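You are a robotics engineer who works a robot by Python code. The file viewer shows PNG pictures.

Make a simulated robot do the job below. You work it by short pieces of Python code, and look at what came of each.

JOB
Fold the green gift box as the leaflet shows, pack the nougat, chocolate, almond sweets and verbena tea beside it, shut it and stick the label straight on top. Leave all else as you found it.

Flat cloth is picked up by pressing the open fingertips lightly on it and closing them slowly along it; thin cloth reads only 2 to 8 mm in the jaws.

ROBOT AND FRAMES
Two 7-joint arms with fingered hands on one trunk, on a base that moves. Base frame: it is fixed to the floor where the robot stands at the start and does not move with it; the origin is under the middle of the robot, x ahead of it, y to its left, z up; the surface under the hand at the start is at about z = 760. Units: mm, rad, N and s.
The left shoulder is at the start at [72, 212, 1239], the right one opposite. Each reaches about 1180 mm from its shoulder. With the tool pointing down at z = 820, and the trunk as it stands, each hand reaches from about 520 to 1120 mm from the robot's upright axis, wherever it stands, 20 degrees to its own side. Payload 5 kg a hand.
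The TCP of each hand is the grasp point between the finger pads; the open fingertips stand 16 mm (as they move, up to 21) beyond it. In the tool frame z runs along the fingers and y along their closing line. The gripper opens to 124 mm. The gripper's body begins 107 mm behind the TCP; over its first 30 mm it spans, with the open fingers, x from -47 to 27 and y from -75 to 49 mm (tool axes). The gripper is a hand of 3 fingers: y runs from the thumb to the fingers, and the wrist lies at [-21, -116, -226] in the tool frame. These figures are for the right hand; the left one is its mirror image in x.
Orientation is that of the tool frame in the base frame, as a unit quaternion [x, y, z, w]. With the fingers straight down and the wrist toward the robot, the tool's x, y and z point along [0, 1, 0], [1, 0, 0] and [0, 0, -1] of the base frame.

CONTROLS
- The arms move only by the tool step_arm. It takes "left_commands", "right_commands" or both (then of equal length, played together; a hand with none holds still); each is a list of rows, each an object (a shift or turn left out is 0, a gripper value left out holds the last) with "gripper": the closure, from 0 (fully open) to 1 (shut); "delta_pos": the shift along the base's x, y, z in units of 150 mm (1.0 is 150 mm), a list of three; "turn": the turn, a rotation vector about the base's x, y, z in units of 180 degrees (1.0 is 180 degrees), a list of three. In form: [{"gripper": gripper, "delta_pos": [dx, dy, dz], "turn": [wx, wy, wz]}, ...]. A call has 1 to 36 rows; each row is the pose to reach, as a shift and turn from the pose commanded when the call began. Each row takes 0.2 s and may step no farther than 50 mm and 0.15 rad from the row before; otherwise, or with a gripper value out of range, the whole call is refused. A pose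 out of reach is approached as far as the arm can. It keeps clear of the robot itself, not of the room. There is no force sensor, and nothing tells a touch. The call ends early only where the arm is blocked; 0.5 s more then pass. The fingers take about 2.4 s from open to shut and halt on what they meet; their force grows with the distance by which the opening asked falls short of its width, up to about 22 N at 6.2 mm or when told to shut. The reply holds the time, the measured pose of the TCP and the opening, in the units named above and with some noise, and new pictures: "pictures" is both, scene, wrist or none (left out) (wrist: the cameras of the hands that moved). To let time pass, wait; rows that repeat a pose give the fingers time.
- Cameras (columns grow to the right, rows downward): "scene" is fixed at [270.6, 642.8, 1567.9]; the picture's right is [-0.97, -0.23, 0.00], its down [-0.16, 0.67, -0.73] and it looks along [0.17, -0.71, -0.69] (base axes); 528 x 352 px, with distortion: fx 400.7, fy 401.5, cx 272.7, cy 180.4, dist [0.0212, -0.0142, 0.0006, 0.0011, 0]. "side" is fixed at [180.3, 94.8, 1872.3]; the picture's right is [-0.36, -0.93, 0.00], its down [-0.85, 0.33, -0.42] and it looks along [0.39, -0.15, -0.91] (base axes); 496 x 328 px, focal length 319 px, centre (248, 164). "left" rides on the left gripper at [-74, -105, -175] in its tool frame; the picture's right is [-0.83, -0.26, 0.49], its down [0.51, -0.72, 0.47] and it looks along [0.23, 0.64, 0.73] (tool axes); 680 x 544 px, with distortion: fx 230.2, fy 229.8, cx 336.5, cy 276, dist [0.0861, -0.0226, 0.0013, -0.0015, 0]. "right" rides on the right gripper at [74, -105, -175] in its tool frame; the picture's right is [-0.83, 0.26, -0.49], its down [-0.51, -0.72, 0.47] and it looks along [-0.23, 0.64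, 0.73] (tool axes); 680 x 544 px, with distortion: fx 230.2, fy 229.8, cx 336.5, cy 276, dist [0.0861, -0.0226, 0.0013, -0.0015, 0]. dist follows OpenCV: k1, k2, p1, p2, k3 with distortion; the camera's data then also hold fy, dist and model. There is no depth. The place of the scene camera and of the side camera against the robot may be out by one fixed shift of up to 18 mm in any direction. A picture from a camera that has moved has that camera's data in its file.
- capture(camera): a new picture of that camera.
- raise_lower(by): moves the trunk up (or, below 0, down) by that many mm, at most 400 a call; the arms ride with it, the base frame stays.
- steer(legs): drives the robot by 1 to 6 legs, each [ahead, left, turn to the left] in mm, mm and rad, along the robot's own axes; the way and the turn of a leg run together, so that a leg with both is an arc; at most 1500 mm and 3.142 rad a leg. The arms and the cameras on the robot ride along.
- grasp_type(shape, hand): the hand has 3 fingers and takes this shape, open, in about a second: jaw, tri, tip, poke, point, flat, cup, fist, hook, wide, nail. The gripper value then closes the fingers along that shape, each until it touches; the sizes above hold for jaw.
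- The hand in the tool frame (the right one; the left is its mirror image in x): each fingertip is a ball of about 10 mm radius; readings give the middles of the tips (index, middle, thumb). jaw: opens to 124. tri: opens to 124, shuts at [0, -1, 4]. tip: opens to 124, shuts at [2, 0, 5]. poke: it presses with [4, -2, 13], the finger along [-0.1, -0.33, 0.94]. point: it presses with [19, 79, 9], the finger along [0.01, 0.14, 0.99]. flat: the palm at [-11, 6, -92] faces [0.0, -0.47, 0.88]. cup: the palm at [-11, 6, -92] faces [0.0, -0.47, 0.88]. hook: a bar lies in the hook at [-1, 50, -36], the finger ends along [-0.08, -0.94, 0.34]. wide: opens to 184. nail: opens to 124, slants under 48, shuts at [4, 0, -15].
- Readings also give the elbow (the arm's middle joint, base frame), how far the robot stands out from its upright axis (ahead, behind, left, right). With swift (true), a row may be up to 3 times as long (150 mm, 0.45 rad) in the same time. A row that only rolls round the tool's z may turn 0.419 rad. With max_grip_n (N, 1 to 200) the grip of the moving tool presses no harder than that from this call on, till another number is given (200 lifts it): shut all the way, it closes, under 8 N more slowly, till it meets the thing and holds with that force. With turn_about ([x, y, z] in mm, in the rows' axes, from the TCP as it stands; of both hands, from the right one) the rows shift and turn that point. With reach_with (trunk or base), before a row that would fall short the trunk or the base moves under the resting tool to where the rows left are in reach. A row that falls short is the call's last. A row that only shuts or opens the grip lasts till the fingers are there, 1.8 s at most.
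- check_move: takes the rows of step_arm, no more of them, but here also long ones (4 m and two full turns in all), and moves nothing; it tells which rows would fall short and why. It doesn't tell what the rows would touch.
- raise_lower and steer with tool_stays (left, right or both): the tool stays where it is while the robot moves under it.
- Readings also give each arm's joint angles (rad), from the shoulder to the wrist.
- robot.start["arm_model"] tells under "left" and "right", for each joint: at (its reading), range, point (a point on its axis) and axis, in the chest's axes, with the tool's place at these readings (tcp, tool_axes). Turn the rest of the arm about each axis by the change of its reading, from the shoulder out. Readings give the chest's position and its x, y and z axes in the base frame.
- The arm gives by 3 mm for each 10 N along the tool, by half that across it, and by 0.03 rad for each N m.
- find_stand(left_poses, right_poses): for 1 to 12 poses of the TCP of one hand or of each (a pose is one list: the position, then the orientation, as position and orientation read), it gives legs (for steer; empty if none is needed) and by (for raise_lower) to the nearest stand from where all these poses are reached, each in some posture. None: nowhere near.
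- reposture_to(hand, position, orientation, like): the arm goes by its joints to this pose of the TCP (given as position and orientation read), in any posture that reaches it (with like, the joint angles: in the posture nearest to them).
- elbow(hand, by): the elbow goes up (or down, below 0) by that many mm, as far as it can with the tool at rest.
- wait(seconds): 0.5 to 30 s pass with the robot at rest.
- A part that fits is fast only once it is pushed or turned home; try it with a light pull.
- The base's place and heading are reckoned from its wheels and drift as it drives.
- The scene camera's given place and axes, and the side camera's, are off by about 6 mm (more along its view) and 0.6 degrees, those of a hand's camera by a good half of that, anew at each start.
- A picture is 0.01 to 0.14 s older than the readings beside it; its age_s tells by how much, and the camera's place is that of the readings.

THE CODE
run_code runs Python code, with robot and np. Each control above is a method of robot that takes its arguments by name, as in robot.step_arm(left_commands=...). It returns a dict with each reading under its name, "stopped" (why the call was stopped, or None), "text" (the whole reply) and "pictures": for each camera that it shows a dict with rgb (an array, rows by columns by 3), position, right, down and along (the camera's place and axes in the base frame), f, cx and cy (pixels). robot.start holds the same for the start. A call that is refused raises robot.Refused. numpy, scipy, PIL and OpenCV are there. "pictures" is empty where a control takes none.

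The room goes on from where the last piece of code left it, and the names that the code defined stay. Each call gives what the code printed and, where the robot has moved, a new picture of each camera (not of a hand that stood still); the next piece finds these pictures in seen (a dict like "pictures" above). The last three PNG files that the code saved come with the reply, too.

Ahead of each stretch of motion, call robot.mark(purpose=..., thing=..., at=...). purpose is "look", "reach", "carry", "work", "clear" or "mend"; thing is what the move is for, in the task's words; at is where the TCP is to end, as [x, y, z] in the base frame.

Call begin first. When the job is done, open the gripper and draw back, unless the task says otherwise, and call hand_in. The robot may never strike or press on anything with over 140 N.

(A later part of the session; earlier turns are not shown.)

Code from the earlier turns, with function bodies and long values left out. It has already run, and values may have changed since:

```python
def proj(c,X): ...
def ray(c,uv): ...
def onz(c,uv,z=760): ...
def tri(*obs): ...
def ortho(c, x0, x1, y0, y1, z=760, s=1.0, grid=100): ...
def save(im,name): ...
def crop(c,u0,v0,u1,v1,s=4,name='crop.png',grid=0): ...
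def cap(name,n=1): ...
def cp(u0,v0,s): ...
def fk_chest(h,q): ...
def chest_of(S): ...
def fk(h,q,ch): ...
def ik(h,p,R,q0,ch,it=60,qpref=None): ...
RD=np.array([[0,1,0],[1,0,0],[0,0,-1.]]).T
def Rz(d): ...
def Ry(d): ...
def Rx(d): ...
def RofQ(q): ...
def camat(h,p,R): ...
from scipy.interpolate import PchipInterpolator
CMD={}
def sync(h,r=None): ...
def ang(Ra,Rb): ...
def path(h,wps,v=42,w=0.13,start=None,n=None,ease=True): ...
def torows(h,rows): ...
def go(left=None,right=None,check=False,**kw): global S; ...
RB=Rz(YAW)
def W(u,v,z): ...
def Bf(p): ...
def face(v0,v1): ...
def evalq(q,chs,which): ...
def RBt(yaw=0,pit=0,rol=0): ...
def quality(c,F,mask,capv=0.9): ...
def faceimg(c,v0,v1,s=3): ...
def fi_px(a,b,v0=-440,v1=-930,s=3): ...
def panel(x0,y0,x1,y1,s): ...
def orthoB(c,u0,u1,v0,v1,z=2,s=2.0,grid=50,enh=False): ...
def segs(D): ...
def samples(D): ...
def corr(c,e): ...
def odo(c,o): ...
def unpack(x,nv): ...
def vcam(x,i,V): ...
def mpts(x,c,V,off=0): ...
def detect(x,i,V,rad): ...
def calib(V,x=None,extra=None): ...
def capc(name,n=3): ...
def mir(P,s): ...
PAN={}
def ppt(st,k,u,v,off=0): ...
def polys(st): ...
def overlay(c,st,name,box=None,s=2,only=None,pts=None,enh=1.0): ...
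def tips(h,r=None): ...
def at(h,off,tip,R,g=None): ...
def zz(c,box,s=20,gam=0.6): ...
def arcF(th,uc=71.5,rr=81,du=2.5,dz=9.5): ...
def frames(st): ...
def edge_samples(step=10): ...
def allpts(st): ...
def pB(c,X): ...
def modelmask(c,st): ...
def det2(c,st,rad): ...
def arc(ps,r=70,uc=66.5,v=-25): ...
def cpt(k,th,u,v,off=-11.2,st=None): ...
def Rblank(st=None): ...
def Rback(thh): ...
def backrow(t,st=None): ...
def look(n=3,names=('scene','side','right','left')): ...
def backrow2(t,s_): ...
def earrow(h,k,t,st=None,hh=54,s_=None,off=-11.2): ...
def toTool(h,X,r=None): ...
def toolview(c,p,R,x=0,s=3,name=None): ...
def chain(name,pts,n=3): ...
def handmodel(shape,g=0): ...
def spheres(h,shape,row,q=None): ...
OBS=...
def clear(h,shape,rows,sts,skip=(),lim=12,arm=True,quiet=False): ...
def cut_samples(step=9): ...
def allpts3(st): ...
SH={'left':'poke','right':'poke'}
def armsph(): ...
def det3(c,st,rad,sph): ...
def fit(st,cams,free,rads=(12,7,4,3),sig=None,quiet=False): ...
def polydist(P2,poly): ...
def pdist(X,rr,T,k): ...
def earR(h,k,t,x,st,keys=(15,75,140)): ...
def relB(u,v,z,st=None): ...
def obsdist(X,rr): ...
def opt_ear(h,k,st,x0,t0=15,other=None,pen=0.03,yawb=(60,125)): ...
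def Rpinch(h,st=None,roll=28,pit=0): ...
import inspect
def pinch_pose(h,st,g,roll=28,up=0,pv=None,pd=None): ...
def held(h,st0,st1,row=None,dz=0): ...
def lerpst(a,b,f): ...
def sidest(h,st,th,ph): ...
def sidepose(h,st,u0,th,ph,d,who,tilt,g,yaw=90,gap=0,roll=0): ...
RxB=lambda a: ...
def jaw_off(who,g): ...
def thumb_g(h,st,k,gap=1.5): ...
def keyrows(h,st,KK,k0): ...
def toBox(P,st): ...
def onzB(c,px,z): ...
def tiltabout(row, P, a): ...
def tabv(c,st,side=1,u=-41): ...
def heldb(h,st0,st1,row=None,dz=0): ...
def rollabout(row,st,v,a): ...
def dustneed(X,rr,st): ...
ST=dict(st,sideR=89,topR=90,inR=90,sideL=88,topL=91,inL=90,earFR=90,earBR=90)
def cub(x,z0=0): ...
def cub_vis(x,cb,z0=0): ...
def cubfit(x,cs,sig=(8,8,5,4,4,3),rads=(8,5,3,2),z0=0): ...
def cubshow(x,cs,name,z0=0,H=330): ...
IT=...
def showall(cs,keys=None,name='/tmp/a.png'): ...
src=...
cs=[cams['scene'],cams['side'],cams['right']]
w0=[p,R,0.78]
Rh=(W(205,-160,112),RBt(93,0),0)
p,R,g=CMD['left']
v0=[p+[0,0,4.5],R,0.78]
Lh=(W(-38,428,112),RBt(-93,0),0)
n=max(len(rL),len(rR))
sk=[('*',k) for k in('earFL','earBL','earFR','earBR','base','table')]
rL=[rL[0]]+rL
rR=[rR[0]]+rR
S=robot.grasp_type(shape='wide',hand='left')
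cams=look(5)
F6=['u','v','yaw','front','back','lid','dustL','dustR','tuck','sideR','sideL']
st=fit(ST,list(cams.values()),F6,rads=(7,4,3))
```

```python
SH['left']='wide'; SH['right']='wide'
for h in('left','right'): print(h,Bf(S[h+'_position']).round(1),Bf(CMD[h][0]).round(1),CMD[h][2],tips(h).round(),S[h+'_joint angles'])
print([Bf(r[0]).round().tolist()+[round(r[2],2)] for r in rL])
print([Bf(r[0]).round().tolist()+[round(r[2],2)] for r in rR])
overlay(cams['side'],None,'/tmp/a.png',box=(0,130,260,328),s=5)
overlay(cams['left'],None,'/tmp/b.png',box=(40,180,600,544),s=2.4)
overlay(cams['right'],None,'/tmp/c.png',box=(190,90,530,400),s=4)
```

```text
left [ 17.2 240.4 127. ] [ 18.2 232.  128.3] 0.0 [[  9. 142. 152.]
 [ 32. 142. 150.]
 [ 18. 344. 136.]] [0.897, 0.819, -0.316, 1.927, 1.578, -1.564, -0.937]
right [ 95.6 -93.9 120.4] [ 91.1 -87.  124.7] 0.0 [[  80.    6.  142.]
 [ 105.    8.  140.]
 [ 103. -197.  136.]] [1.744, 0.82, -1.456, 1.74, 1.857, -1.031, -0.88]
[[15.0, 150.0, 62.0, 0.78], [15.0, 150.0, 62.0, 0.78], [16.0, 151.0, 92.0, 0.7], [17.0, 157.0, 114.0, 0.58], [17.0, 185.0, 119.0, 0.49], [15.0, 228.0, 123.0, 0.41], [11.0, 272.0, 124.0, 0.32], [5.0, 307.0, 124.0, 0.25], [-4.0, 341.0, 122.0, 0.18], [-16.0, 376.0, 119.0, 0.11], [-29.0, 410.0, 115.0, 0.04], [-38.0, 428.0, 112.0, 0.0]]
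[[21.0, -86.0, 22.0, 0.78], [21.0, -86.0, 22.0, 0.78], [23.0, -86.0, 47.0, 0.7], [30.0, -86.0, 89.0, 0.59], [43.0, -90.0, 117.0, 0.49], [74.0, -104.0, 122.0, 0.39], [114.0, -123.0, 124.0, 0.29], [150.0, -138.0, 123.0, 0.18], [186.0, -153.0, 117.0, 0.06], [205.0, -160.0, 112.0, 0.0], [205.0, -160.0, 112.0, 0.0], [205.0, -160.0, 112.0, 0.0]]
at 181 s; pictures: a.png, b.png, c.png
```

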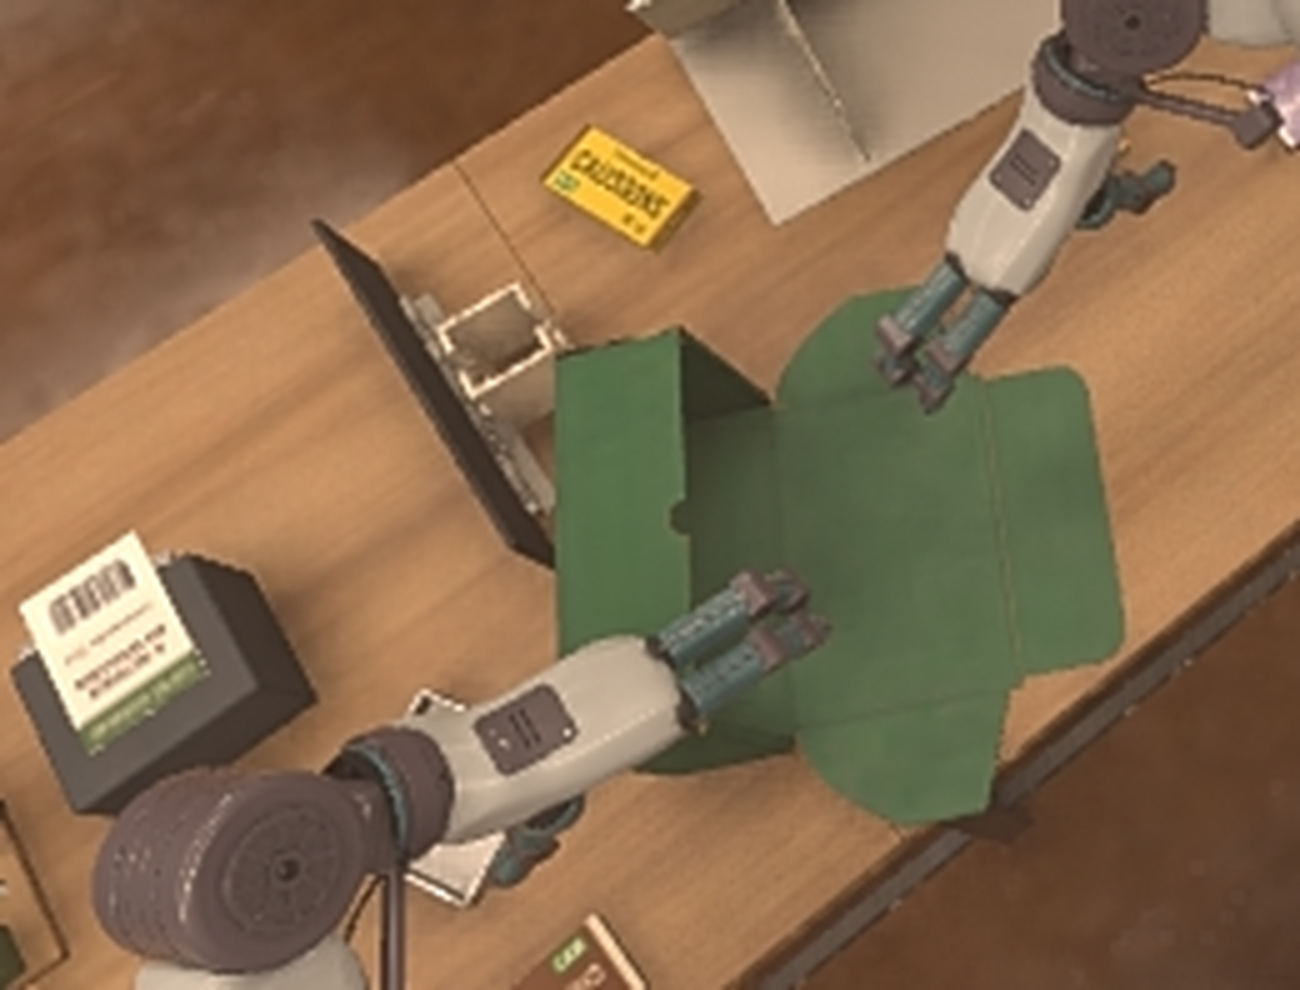

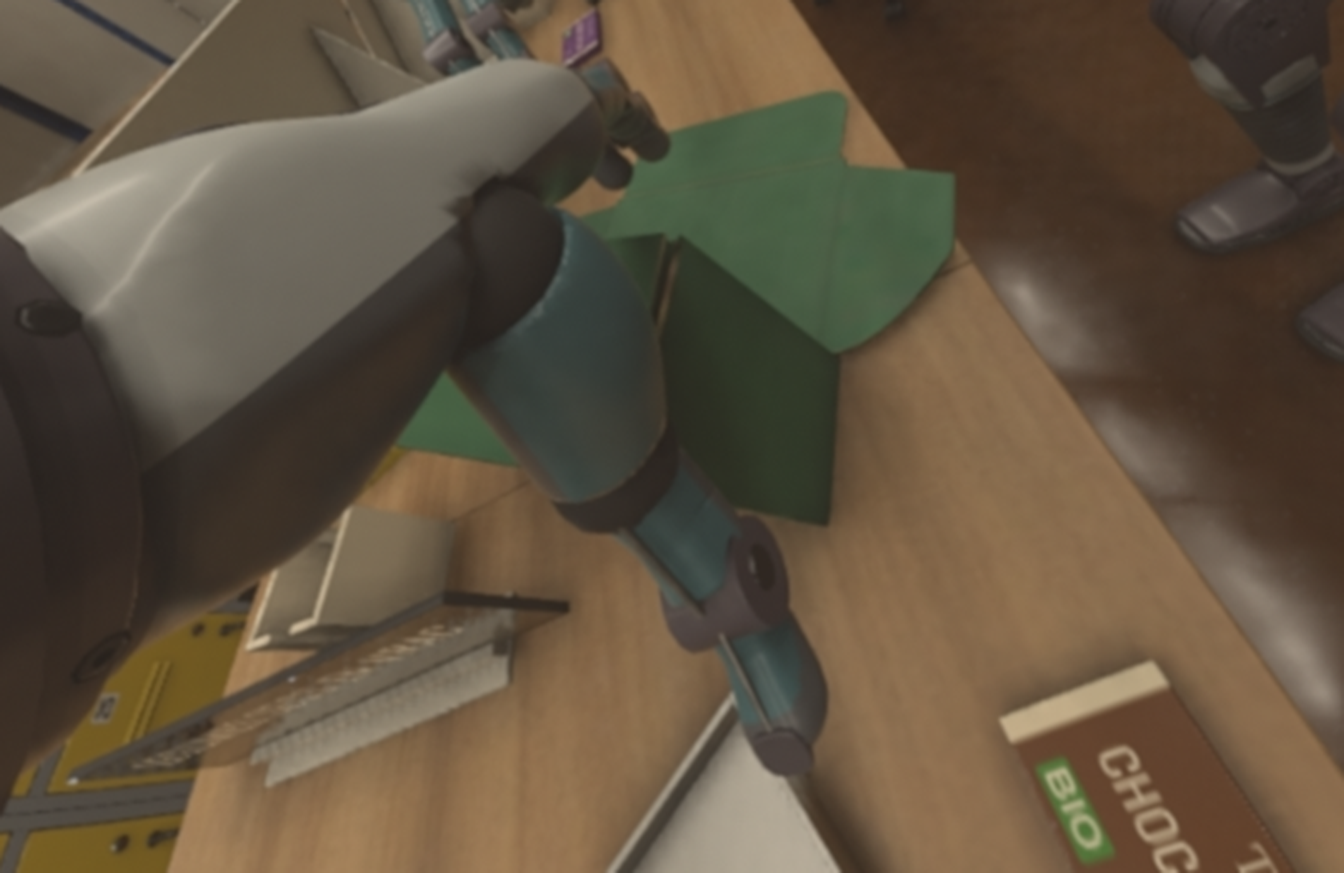

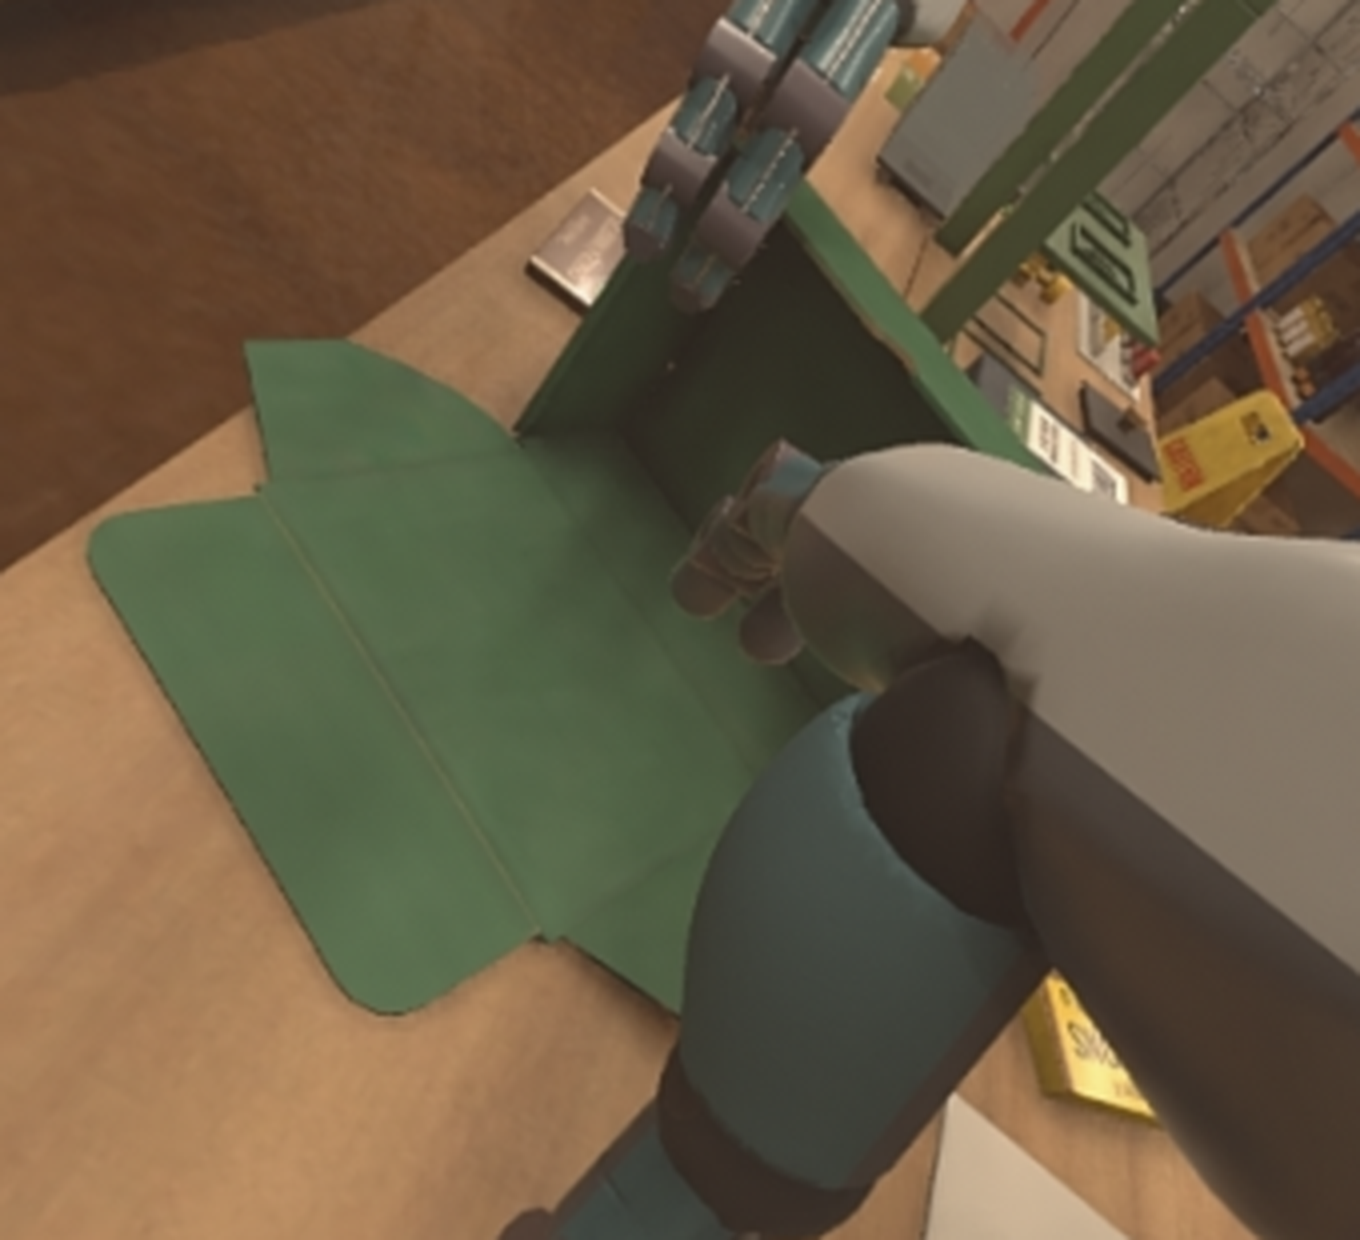

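```python
sd=cams['side']
A=onzB(sd,(155,211),2); B_=onzB(sd,(159,270),2); print(A,B_,np.linalg.norm(A-B_))
d=(B_-A)/np.linalg.norm(B_-A); yaw=np.degrees(np.arctan2(d[1],d[0]))-90; print(yaw)
s0=dict(ST,yaw=yaw,pitch=87,roll=0,back=87,lid=0,tuck=1,dustL=2,dustR=8,u=0,v=0,z=76.5)
off=(A+B_)/2-ppt(s0,'lid',-158.5,0); s0['u']+=off[0]; s0['v']+=off[1]; s0['z']+=off[2]-0.8; print(s0['u'],s0['v'],s0['z'])
_hm=handmodel
def handmodel(shape,g=0):
    if shape!='wide': return _hm(shape,g)
    M=[('wrist',(-21,-116,-226),56),('cuff',(-21,-84,-183),33),('palm',(-15,-55,-152),27),('palm',(-20,-20,-130),20),('palm',(5,-20,-125),22),('palm',(-15,10,-110),20),('palm',(12,10,-110),20),('cam',(77,-110,-185),21),('stalk',(30,-98,-184),8),('stalk',(53,-104,-184),8)]
    iM=((16,36,-95),14); mM=((-14,36,-95),14); tB=((0,-38,-110),22)
    op=184*(1-g)
    if op<=124: return _hm('jaw',1-op/124)
    f=(op-124)/60; lerp=lambda a,b:tuple(np.array(a)*(1-f)+np.array(b)*f)
    I=[iM,(lerp((12,66,-48),(12,88,-64)),11),(lerp((10,70,-18),(10,100,-40)),10),(lerp((9,71,4),(9,102,-18)),10)]
    Md=[mM,(lerp((-15,66,-48),(-15,88,-64)),11),(lerp((-16,70,-18),(-16,100,-40)),10),(lerp((-16,72,5),(-16,102,-17)),10)]
    T=[tB,(lerp((0,-50,-57),(0,-68,-66)),19),(lerp((0,-65,-18),(0,-93,-36)),13),(lerp((0,-72,2),(0,-102,-17)),11)]
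    M+=chain('index',I)[:-2]+[('itip',I[-1][0],10)]+chain('middle',Md)+[('mtip',Md[-1][0],10)]+chain('thumb',T)[:-1]+[('ttip',T[-1][0],T[-1][1])]
    return [m[0] for m in M],np.array([m[1] for m in M],float),np.array([m[2] for m in M],float)
F7=['u','v','z','yaw','pitch','front','back','lid','dustL','dustR','tuck','sideR','sideL']
st=fit(s0,list(cams.values()),F7,rads=(16,12,7,4),sig={'z':2,'sideR':3,'sideL':3}); st=fit(st,list(cams.values()),F7,rads=(7,4,3),sig={'z':2,'sideR':3,'sideL':3})
overlay(cams['right'],st,'/tmp/c.png',box=(190,90,530,400),s=3); overlay(cams['left'],st,'/tmp/b.png',box=(40,180,600,544),s=2); overlay(cams['scene'],st,'/tmp/a.png',box=(0,200,330,352),s=4)
```

```text
[198.5  88.8   2. ] [ 21.4 192.4   2. ] 205.19978908520295
59.68445835049465
153.35390583351221 214.87878564406856 76.44515940872488
[101, 123, 87, 46] rms 0.71 {'u': '147.4(0.4)', 'v': '226.1(0.2)', 'z': '76.4(0.3)', 'yaw': '60.1(0.1)', 'pitch': '86.4(0.2)', 'front': '85.9(1.0)', 'back': '85.5(1.2)', 'lid': '1.8(1.8)', 'dustL': '4.7(1.0)', 'dustR': '9.7(1.7)', 'tuck': '-2.2(1.1)', 'sideR': '91.5(1.1)', 'sideL': '86.5(0.6)'}
[101, 123, 84, 43] rms 0.68 {'u': '147.5(0.4)', 'v': '226.1(0.2)', 'z': '76.3(0.3)', 'yaw': '60.0(0.1)', 'pitch': '86.4(0.2)', 'front': '86.0(1.0)', 'back': '85.5(1.3)', 'lid': '1.9(1.9)', 'dustL': '4.6(1.1)', 'dustR': '9.6(1.7)', 'tuck': '-2.5(1.1)', 'sideR': '92.0(1.1)', 'sideL': '86.3(0.6)'}
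at 181 s; pictures: c.png, b.png, a.png
```

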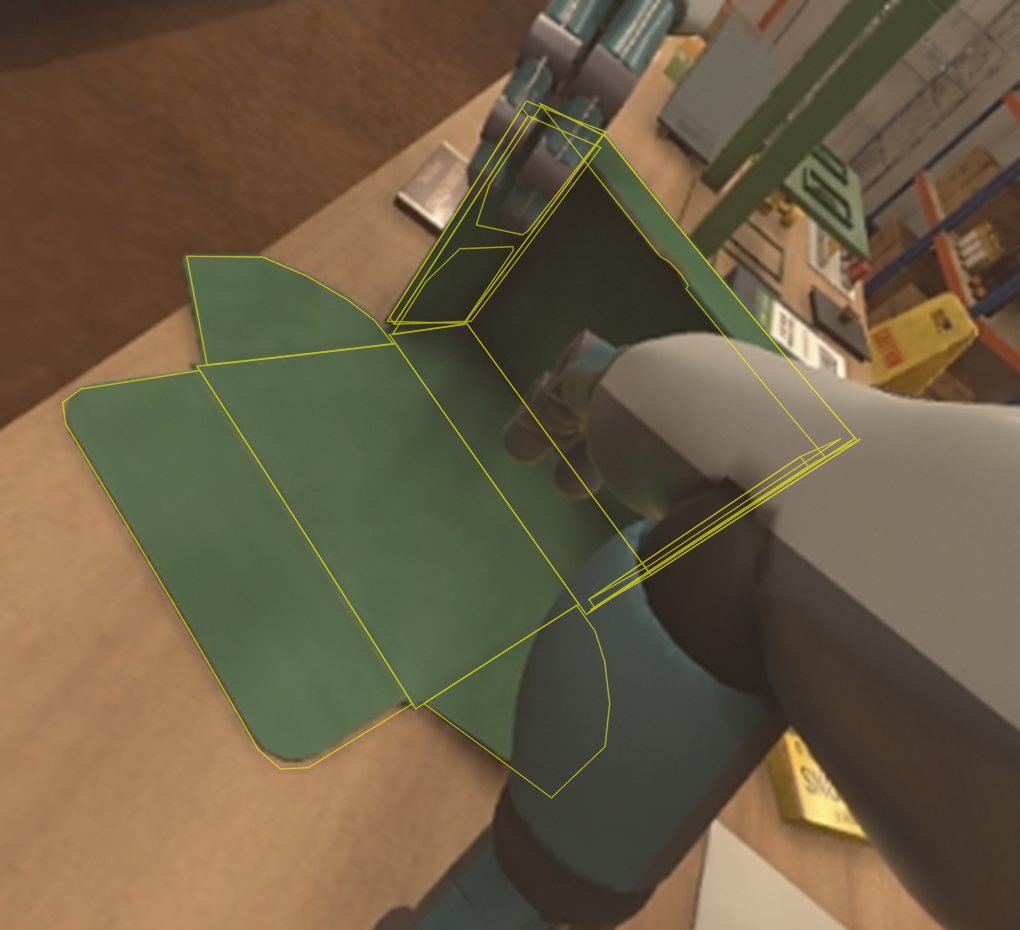

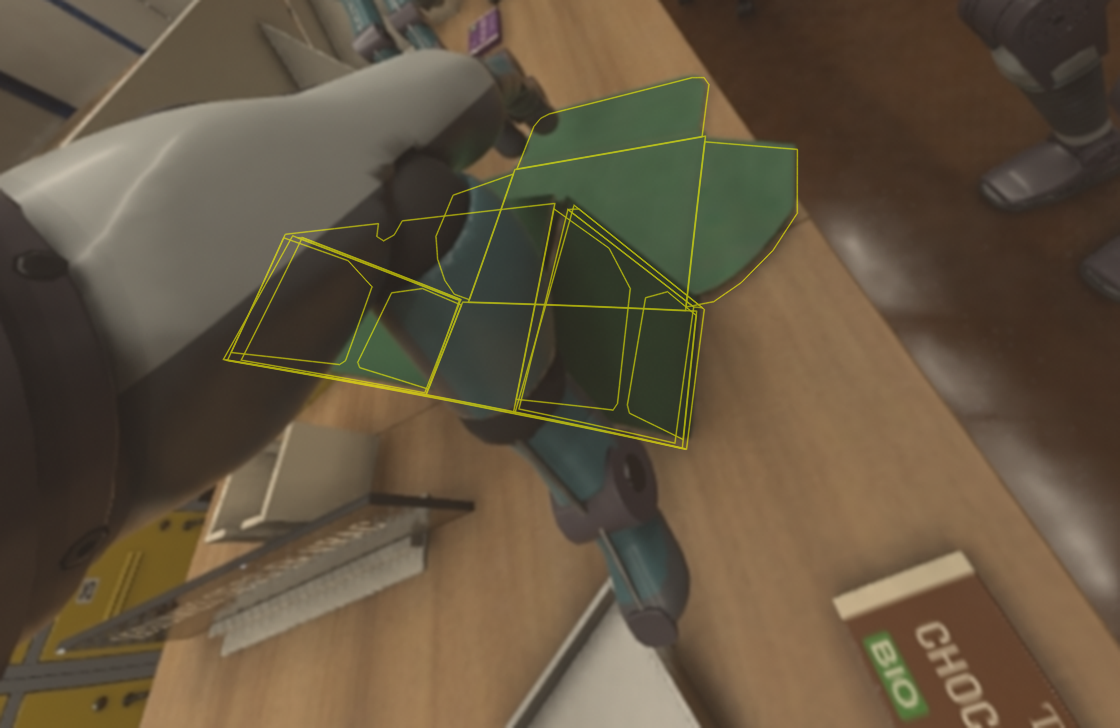

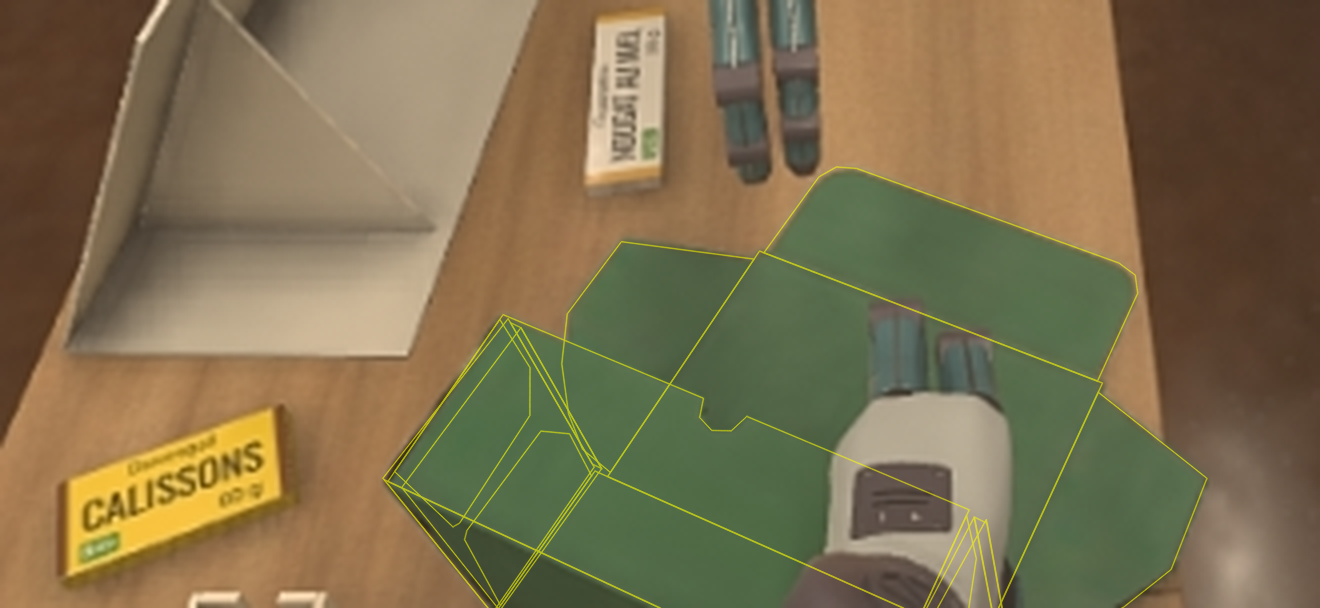

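```python
ST=st; STlie=dict(st)
print(list(robot.start['pictures'].keys()))
s0_=dict(cams['side'],rgb=robot.start['pictures']['side']['rgb']); sc0=dict(cams['scene'],rgb=robot.start['pictures']['scene']['rgb'])
sd=capc('side',12)
a=overlay(s0_,None,None,box=(110,190,160,240),s=12); b=overlay(sd,None,None,box=(75,178,125,228),s=12)
save(np.hstack([a,b]),'/tmp/a.png')
a=overlay(sc0,None,None,box=(90,295,180,352),s=7); b=overlay(capc('scene',8),None,None,box=(20,295,110,352),s=7)
save(np.hstack([a,b]),'/tmp/b.png')
overlay(cams['left'],None,'/tmp/c.png',box=(60,370,290,520),s=5)
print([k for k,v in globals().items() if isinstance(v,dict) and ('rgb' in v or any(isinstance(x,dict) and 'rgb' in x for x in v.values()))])
```

```text
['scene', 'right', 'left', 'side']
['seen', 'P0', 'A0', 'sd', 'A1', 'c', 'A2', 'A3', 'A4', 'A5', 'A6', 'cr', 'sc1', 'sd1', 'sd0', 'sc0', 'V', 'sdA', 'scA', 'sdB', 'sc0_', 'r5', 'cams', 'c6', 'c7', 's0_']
at 181 s; pictures: a.png, b.png, c.png
```

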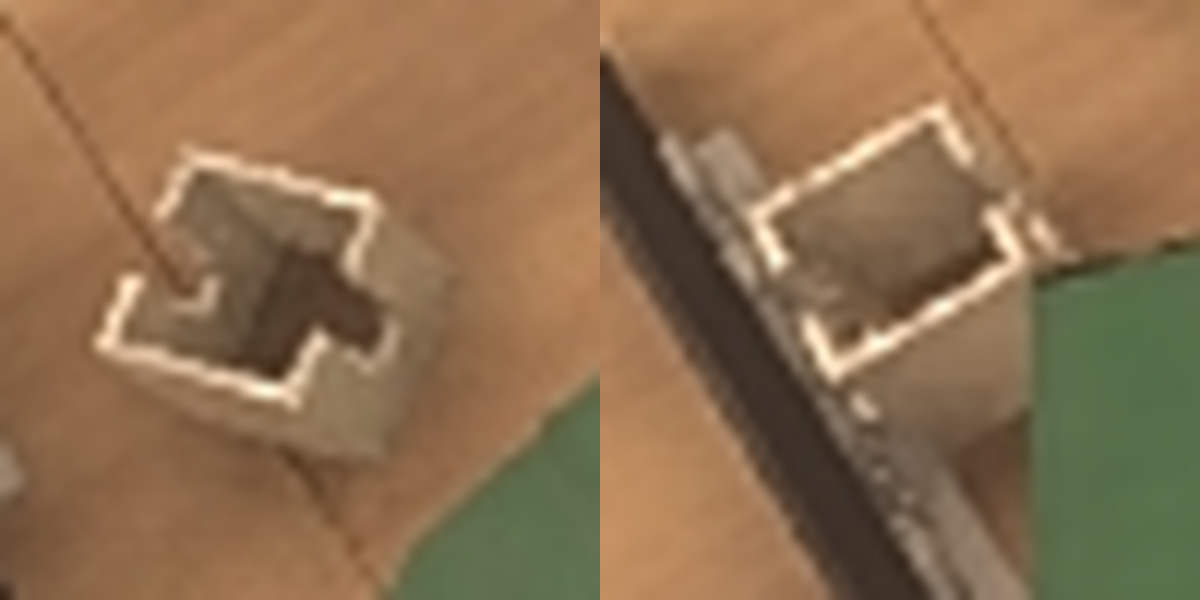

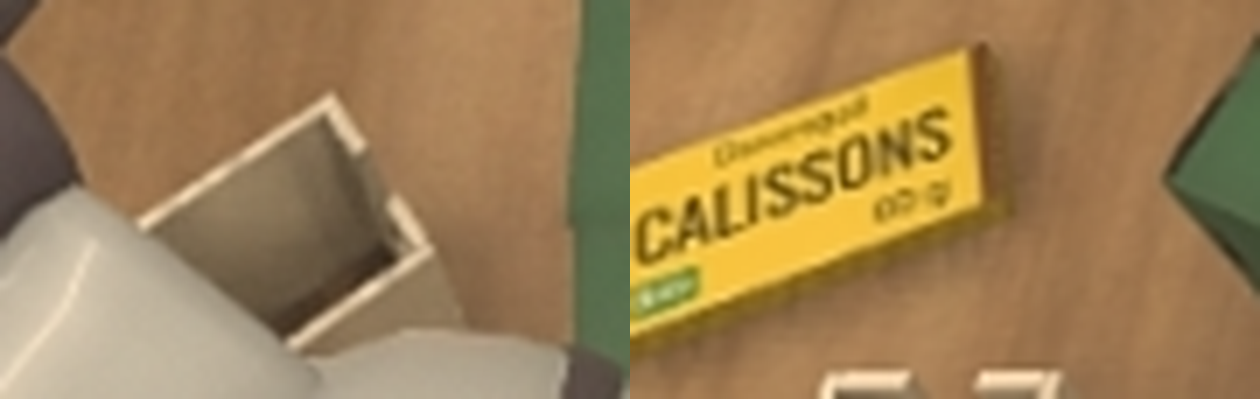

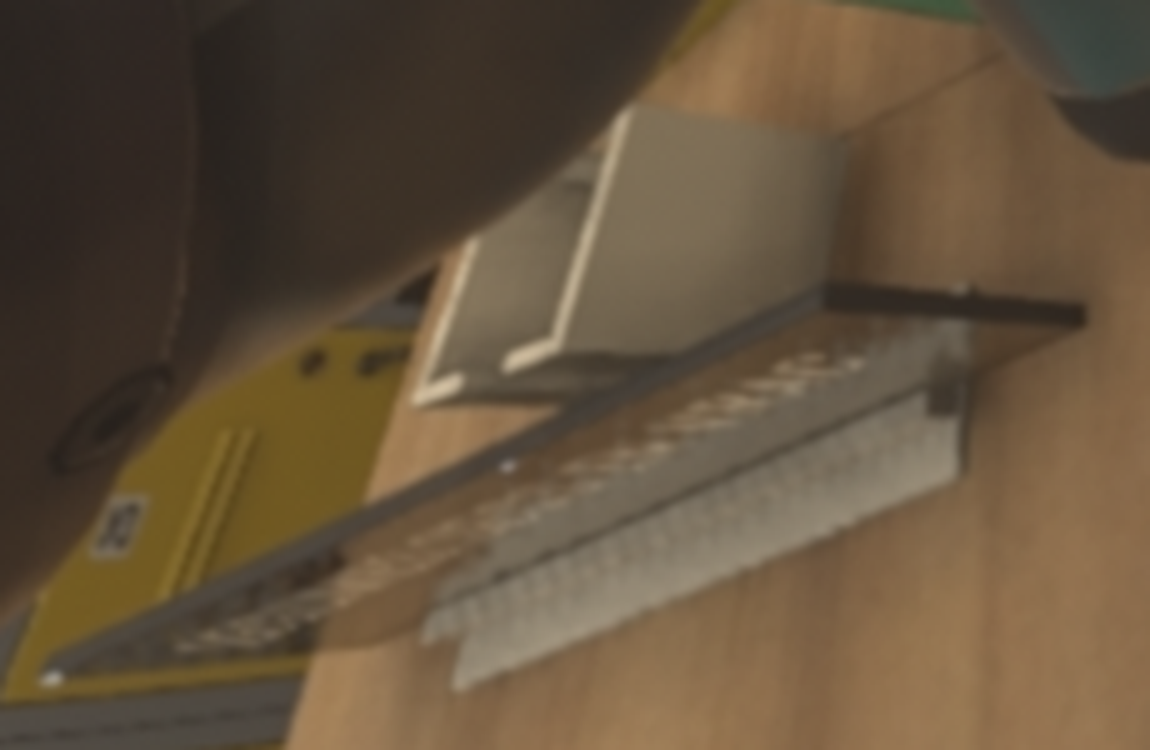

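```python
def cr2(px,org,s): return ((px[0]+.5)/s-.5+org[0],(px[1]+.5)/s-.5+org[1])
for z in(86,):
    Ho=np.array([onzB(s0_,cr2(p,(110,190),12),z) for p in[(185,148),(382,203),(296,407),(93,347)]]); print(Ho.round(1),Ho.mean(0))
    Hn=np.array([onzB(sd,cr2((p[0]-600,p[1]),(75,178),12),z) for p in[(745,215),(940,100),(1030,260),(830,382)]]); print(Hn.round(1),Hn.mean(0))
for H in(Ho,Hn):
    d=(H[1]-H[0]+H[2]-H[3])/2; e=(H[0]-H[3]+H[1]-H[2])/2
    print('solid face len %.1f'%np.linalg.norm(d),'across %.1f'%np.linalg.norm(e),'normal yaw %.1f'%np.degrees(np.arctan2(e[1],e[0])),np.degrees(np.arctan2(d[1],d[0]))+90)
sc=capc('scene',6)
print(Bf(tri([(sd,cr2((340,100),(75,178),12)),(sc,cr2((820-630,372),(20,295),7))])) if False else '')
print(onzB(sc,cr2((820-630,372),(20,295),7),86),onzB(sc,cr2((1060-630,372),(20,295),7),86))
lc=cams['left']
for p in[(415,408),(555,352),(632,108)]: print(onzB(lc,cr2(p,(60,370),5),86))
print(onzB(lc,cr2((848,143),(60,370),5),0))
```

```text
[[255.3 144.1  86. ]
 [205.6 111.4  86. ]
 [172.3 160.6  86. ]
 [222.9 193.3  86. ]] [214.  152.4  86. ]
[[360.  229.8  86. ]
 [354.4 170.7  86. ]
 [295.6 176.1  86. ]
 [301.  236.2  86. ]] [327.8 203.2  86. ]
solid face len 59.9 across 59.1 normal yaw -56.2 -56.84355417942521
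solid face len 59.8 across 59.2 normal yaw -5.7 -5.302976557353446
[357.  176.3  86. ] [296.3 183.8  86. ]
[345.3 234.1  86. ]
[291.5 239.6  86. ]
[283.9 184.7  86. ]
[300.  175.9   0. ]
at 181 s; pictures: none, as the robot has not moved
```

```python
HOLD0=(214.0,152.4,-56.5); OBS['holder']=(326,205,-5.5,31,31,86); OBS['sign']=(345,262,-2,150,22,100)
def pinch2(st,g,pit=14,roll=0,up=0,pv=0,pd=50,h='right'):
    T=frames(st); Rw=T['front'][0]@Ry(90)
    R=RB@Rw@Rx(roll)@Ry(pit)@RD
    P=ppt(st,'front',76.5+pd+up,pv)
    return [W(*P)-R@np.array([0,-3,4.]),R,g]
gw=lambda op:1-op/184
def st_piv(pu,pv,yaw,pitch,lift=0,base=None):
    s=dict(base or STlie,yaw=yaw,pitch=pitch,u=0,v=0,z=0); P=ppt(s,'base',-76.5,0); s.update(u=pu-P[0],v=pv-P[1],z=1.15+lift-P[2]); return s
print(ppt(STlie,'base',-76.5,0))
for ro in(0,-15,15):
    pre=pinch2(STlie,gw(50),roll=ro,up=55); pin=pinch2(STlie,gw(40),roll=ro)
    rR=path('right',[(W(60,-40,150),RBt(80,-30),gw(120)),pre,pin])
    print(ro,len(rR),Bf(pre[0]).round(),Bf(pin[0]).round()); clear('right','wide',rR,STlie,lim=14)
    SS=[st_piv(100,178,60,86.4),st_piv(62,130,60,86.4),st_piv(58,70,60,80),st_piv(50,50,58,60),st_piv(35,30,52,38),st_piv(15,15,42,16),st_piv(-5,10,30,3),st_piv(-40,15,12,1),st_piv(-60,20,0,0)]
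    r2=path('right',[pinch2(s,1,roll=ro) for s in SS],start=pinch2(STlie,1,roll=ro))
    q=np.array(S['right_joint angles']); out=[]
    for r in rR+r2:
        q,ep,er,pts=ik('right',r[0],r[1],q,chest_of(S),it=10); out.append((q,ep))
    for i in list(range(0,len(out),6))+[-1]: print(i,out[i][0].round(2),round(out[i][1],1))
    go(right=rR+r2,check=True)
```

```text
[145.1 221.9   1.1]
0 13 [ 97. 138. 172.] [124. 185. 165.]
right [(13.0, 12, 'thumb', 'front')]
0 [ 1.7  0.8 -1.4  1.8  1.9 -1.  -0.9] 0.0
6 [ 1.3  0.9 -1.1  2.   2.2 -0.4 -1.1] 0.0
12 [ 0.9  0.3 -0.8  1.7  2.2 -0.2 -1.6] 0.0
18 [ 1.3  0.9 -1.3  2.1  2.3  0.1 -1.3] 0.0
24 [ 2.5  0.2 -2.5  1.9  2.8  0.3 -0.7] 6.6
30 [ 2.3  0.2 -2.5  1.5  2.8 -0.3 -0.2] 34.4
-1 [ 2.3  0.3 -2.5  1.5  2.8 -0.3  0. ] 47.5
every row is in reach
right fingertips at the last pose, as now bent (base frame): [[642.0, 226.0, 799.0], [649.0, 203.0, 798.0], [459.0, 157.0, 860.0]]
-15 14 [ 96. 138. 172.] [123. 186. 165.]
right [(11.9, 13, 'thumb', 'front')]
0 [ 1.7  0.8 -1.4  1.8  1.9 -1.  -0.9] 0.0
6 [ 1.4  1.  -1.2  2.   2.  -0.3 -1. ] 0.0
12 [ 1.2  0.6 -1.3  1.9  1.8  0.5 -1.1] 0.0
18 [ 1.2  0.9 -1.3  2.2  2.1  0.5 -1.3] 0.0
24 [ 2.4  0.3 -2.5  2.   2.8  0.7 -0.9] 16.5
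30 [ 2.3  0.1 -2.5  1.4  2.8 -0.3 -0.3] 45.0
-1 [ 2.5 -0.  -2.5  1.7  1.5 -0.8  1.6] 0.0
right hand would fall short: row 24, 25, 26, 27, 28, 29, 30, 31, 32, 33, 34, 35 (row 24: joint 3, 5 at its end (1 is at the shoulder); short by 10.0 mm and 0.087 rad; another posture of the arm reaches the last pose; with reach_with the robot looks for a place from which the rows are in reach)
right fingertips at the last pose, as now bent (base frame): [[642.0, 226.0, 798.0], [650.0, 203.0, 803.0], [455.0, 168.0, 857.0]]
15 12 [ 97. 137. 172.] [125. 185. 165.]
right [(11.9, 11, 'thumb', 'front')]
0 [ 1.7  0.8 -1.4  1.8  1.9 -1.  -0.9] 0.0
6 [ 1.2  0.9 -1.1  1.9  2.3 -0.5 -1.3] 0.0
12 [ 1.   0.4 -0.8  1.7  2.5 -0.5 -1.7] 0.0
18 [ 1.4  0.8 -1.4  1.9  2.3 -0.2 -1.1] 0.0
24 [ 2.4  0.2 -2.5  1.8  2.7  0.  -0.4] 0.0
30 [ 2.4  0.2 -2.5  1.8  1.4 -0.3  1.5] 0.0
-1 [ 2.4  0.3 -2.5  1.8  1.2 -0.4  1.8] 0.0
every row is in reach
right fingertips at the last pose, as now bent (base frame): [[642.0, 227.0, 801.0], [648.0, 204.0, 793.0], [463.0, 146.0, 859.0]]
at 181 s; pictures: scene, side
```

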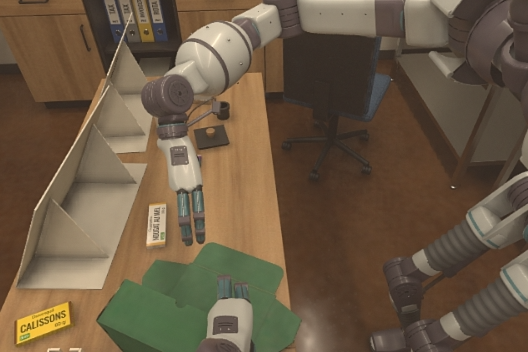

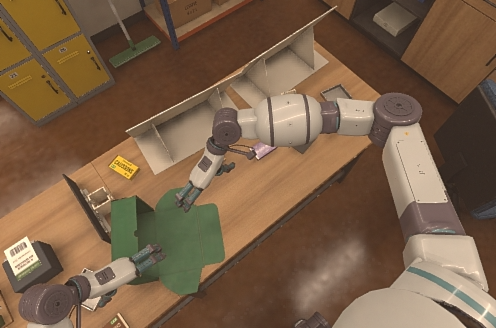

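```python
ro=18
def boxclear(sts):
    best={}
    for i,s in enumerate(sts):
        T=frames(s)
        for k in PAN:
            pl=np.array(PAN[k][3],float); pts=np.vstack([np.linspace(pl[j],pl[(j+1)%len(pl)],8) for j in range(len(pl))]+[pl.mean(0)[None]])
            X=np.c_[pts,np.zeros(len(pts))]@T[k][0].T+T[k][1]
            for ok,d in obsdist(X,np.zeros(len(X))):
                if d.min()<35 and (ok not in best or d.min()<best[ok][0]): best[ok]=(round(float(d.min())),i,k)
    print('box:',best)
KS=[(145.1,221.9,60,86.4,0),(100,178,60,86.4,1),(62,130,60,86.4,1),(58,70,60,80,2),(50,50,58,60,3),(35,30,52,38,3),(15,15,42,16,3),(-5,10,30,4,2),(-40,15,12,2,1),(-60,20,0,0,0)]
def piv_rows(KS,g=1.0,v=40,w=0.125):
    KS=np.array(KS,float); ps=[pinch2(st_piv(*k),g,roll=ro) for k in KS]
    d=[max(np.linalg.norm(b[0]-a[0])/v,ang(a[1],b[1])/w) for a,b in zip(ps,ps[1:])]; T=np.r_[0,np.cumsum(d)]; f=PchipInterpolator(T,KS)
    N=int(np.ceil(T[-1]+1)); s=np.ones(N); s[0]=.5; s[-1]=.5; ts=np.cumsum(s)/s.sum()*T[-1]
    sts=[st_piv(*f(t)) for t in ts]; return [pinch2(s_,g,roll=ro) for s_ in sts],sts
r2,sts2=piv_rows(KS); boxclear(sts2); print(len(r2))
pre=pinch2(STlie,gw(52),roll=ro,up=55); pin=pinch2(STlie,gw(44),roll=ro)
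rR=path('right',[(W(70,-30,150),RBt(84,-32),gw(110)),pre,pin])
clear('right','wide',rR+r2,[STlie]*len(rR)+sts2,lim=35,skip=[('*','front')])
Lh=(W(-36,430,118),RBt(-93,0),0)
rL=path('left',[(W(14,246,192),RBt(-91,-2),0),(W(-10,370,190),RBt(-92,-1),0),(W(-32,425,150),RBt(-93,0),0),Lh])
clear('left','wide',rL,STlie,lim=35); print(len(rL),len(rR))
rLp=rL+[rL[-1]]*(len(rR)-len(rL))
print([round(float((np.linalg.norm(spheres('right','wide',a)[1][:,None]-spheres('left','wide',b)[1],axis=-1)-spheres('right','wide',a)[2][:,None]-spheres('left','wide',b)[2]).min())) for a,b in zip(rR,rLp)])
_=go(left=rLp,right=rR,check=True); _=go(right=rR+r2,check=True)
```

```text
box: {'nougat': (25, 1, 'dustR')}
22
right [(31.3, 33, 'mtip', 'table'), (31.8, 12, 'mtip', 'base')]
left []
8 12
[113, 130, 154, 193, 230, 255, 260, 243, 219, 199, 182, 177]
every row is in reach
left fingertips at the last pose, as now bent (base frame): [[291.0, 439.0, 895.0], [313.0, 446.0, 895.0], [242.0, 636.0, 894.0]]
right fingertips at the last pose, as now bent (base frame): [[510.0, 366.0, 1023.0], [535.0, 371.0, 1021.0], [516.0, 295.0, 832.0]]
every row is in reach
right fingertips at the last pose, as now bent (base frame): [[642.0, 227.0, 801.0], [648.0, 204.0, 792.0], [464.0, 144.0, 858.0]]
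at 181 s; pictures: scene, side
```

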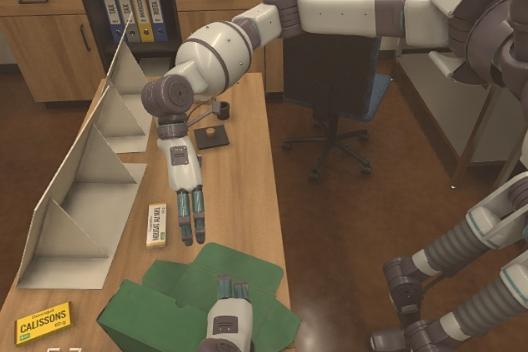

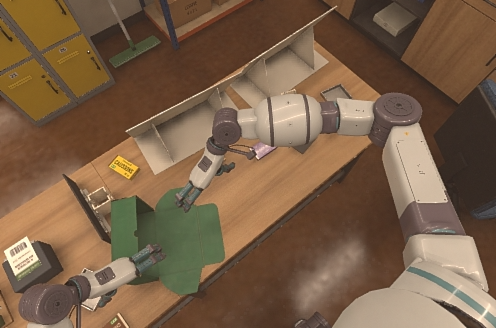

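```python
rR=path('right',[(W(70,-30,150),RBt(84,-32),gw(110)),pre]); n=max(len(rR),len(rL))
rR+=[rR[-1]]*(n-len(rR)); rLp=rL+[rL[-1]]*(n-len(rL))
robot.mark(purpose='mend',thing='tipped gift box, its front wall',at=pin[0].round().tolist())
r=go(left=rLp,right=rR); print(S['right_fingertips'])
cams=look(4)
st=fit(STlie,list(cams.values()),F7,rads=(7,4,3),sig={'z':2,'sideR':3,'sideL':3})
T=frames(st); print((tips('right')-T['front'][1])@T['front'][0])
overlay(cams['right'],st,'/tmp/c.png',enh=1.5); overlay(cams['left'],None,'/tmp/b.png')
```

```text
left at [269.3, 539.0, 878.8] err [-5.2  8.5  0.8] rot err 0.008 open 183.1 q [0.627, 1.077, -0.044, 1.82, 1.756, -1.644, -1.283]
right at [505.2, 296.8, 929.5] err [ 6.  -3.6 -2.5] rot err 0.032 open 51.6 q [0.944, 0.415, -0.721, 1.656, 2.438, -0.63, -1.6]
[[8.5, 35.4, 4.7], [-16.4, 35.3, 5.3], [0.2, -37.1, 3.9]]
[94, 125, 55, 41] rms 0.64 {'u': '147.0(0.5)', 'v': '226.4(0.3)', 'z': '78.4(0.8)', 'yaw': '60.2(0.1)', 'pitch': '86.9(0.2)', 'front': '87.0(1.1)', 'back': '86.0(0.8)', 'lid': '2.0(1.2)', 'dustL': '3.9(1.1)', 'dustR': '6.5(1.8)', 'tuck': '-4.4(1.2)', 'sideR': '89.2(0.4)', 'sideL': '85.8(0.4)'}
[[175.1   3.3 -35.3]
 [166.9 -20.2 -34.1]
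 [191.7  -8.   34.8]]
at 184 s; pictures: scene, right, left, side, c.png, b.png
```

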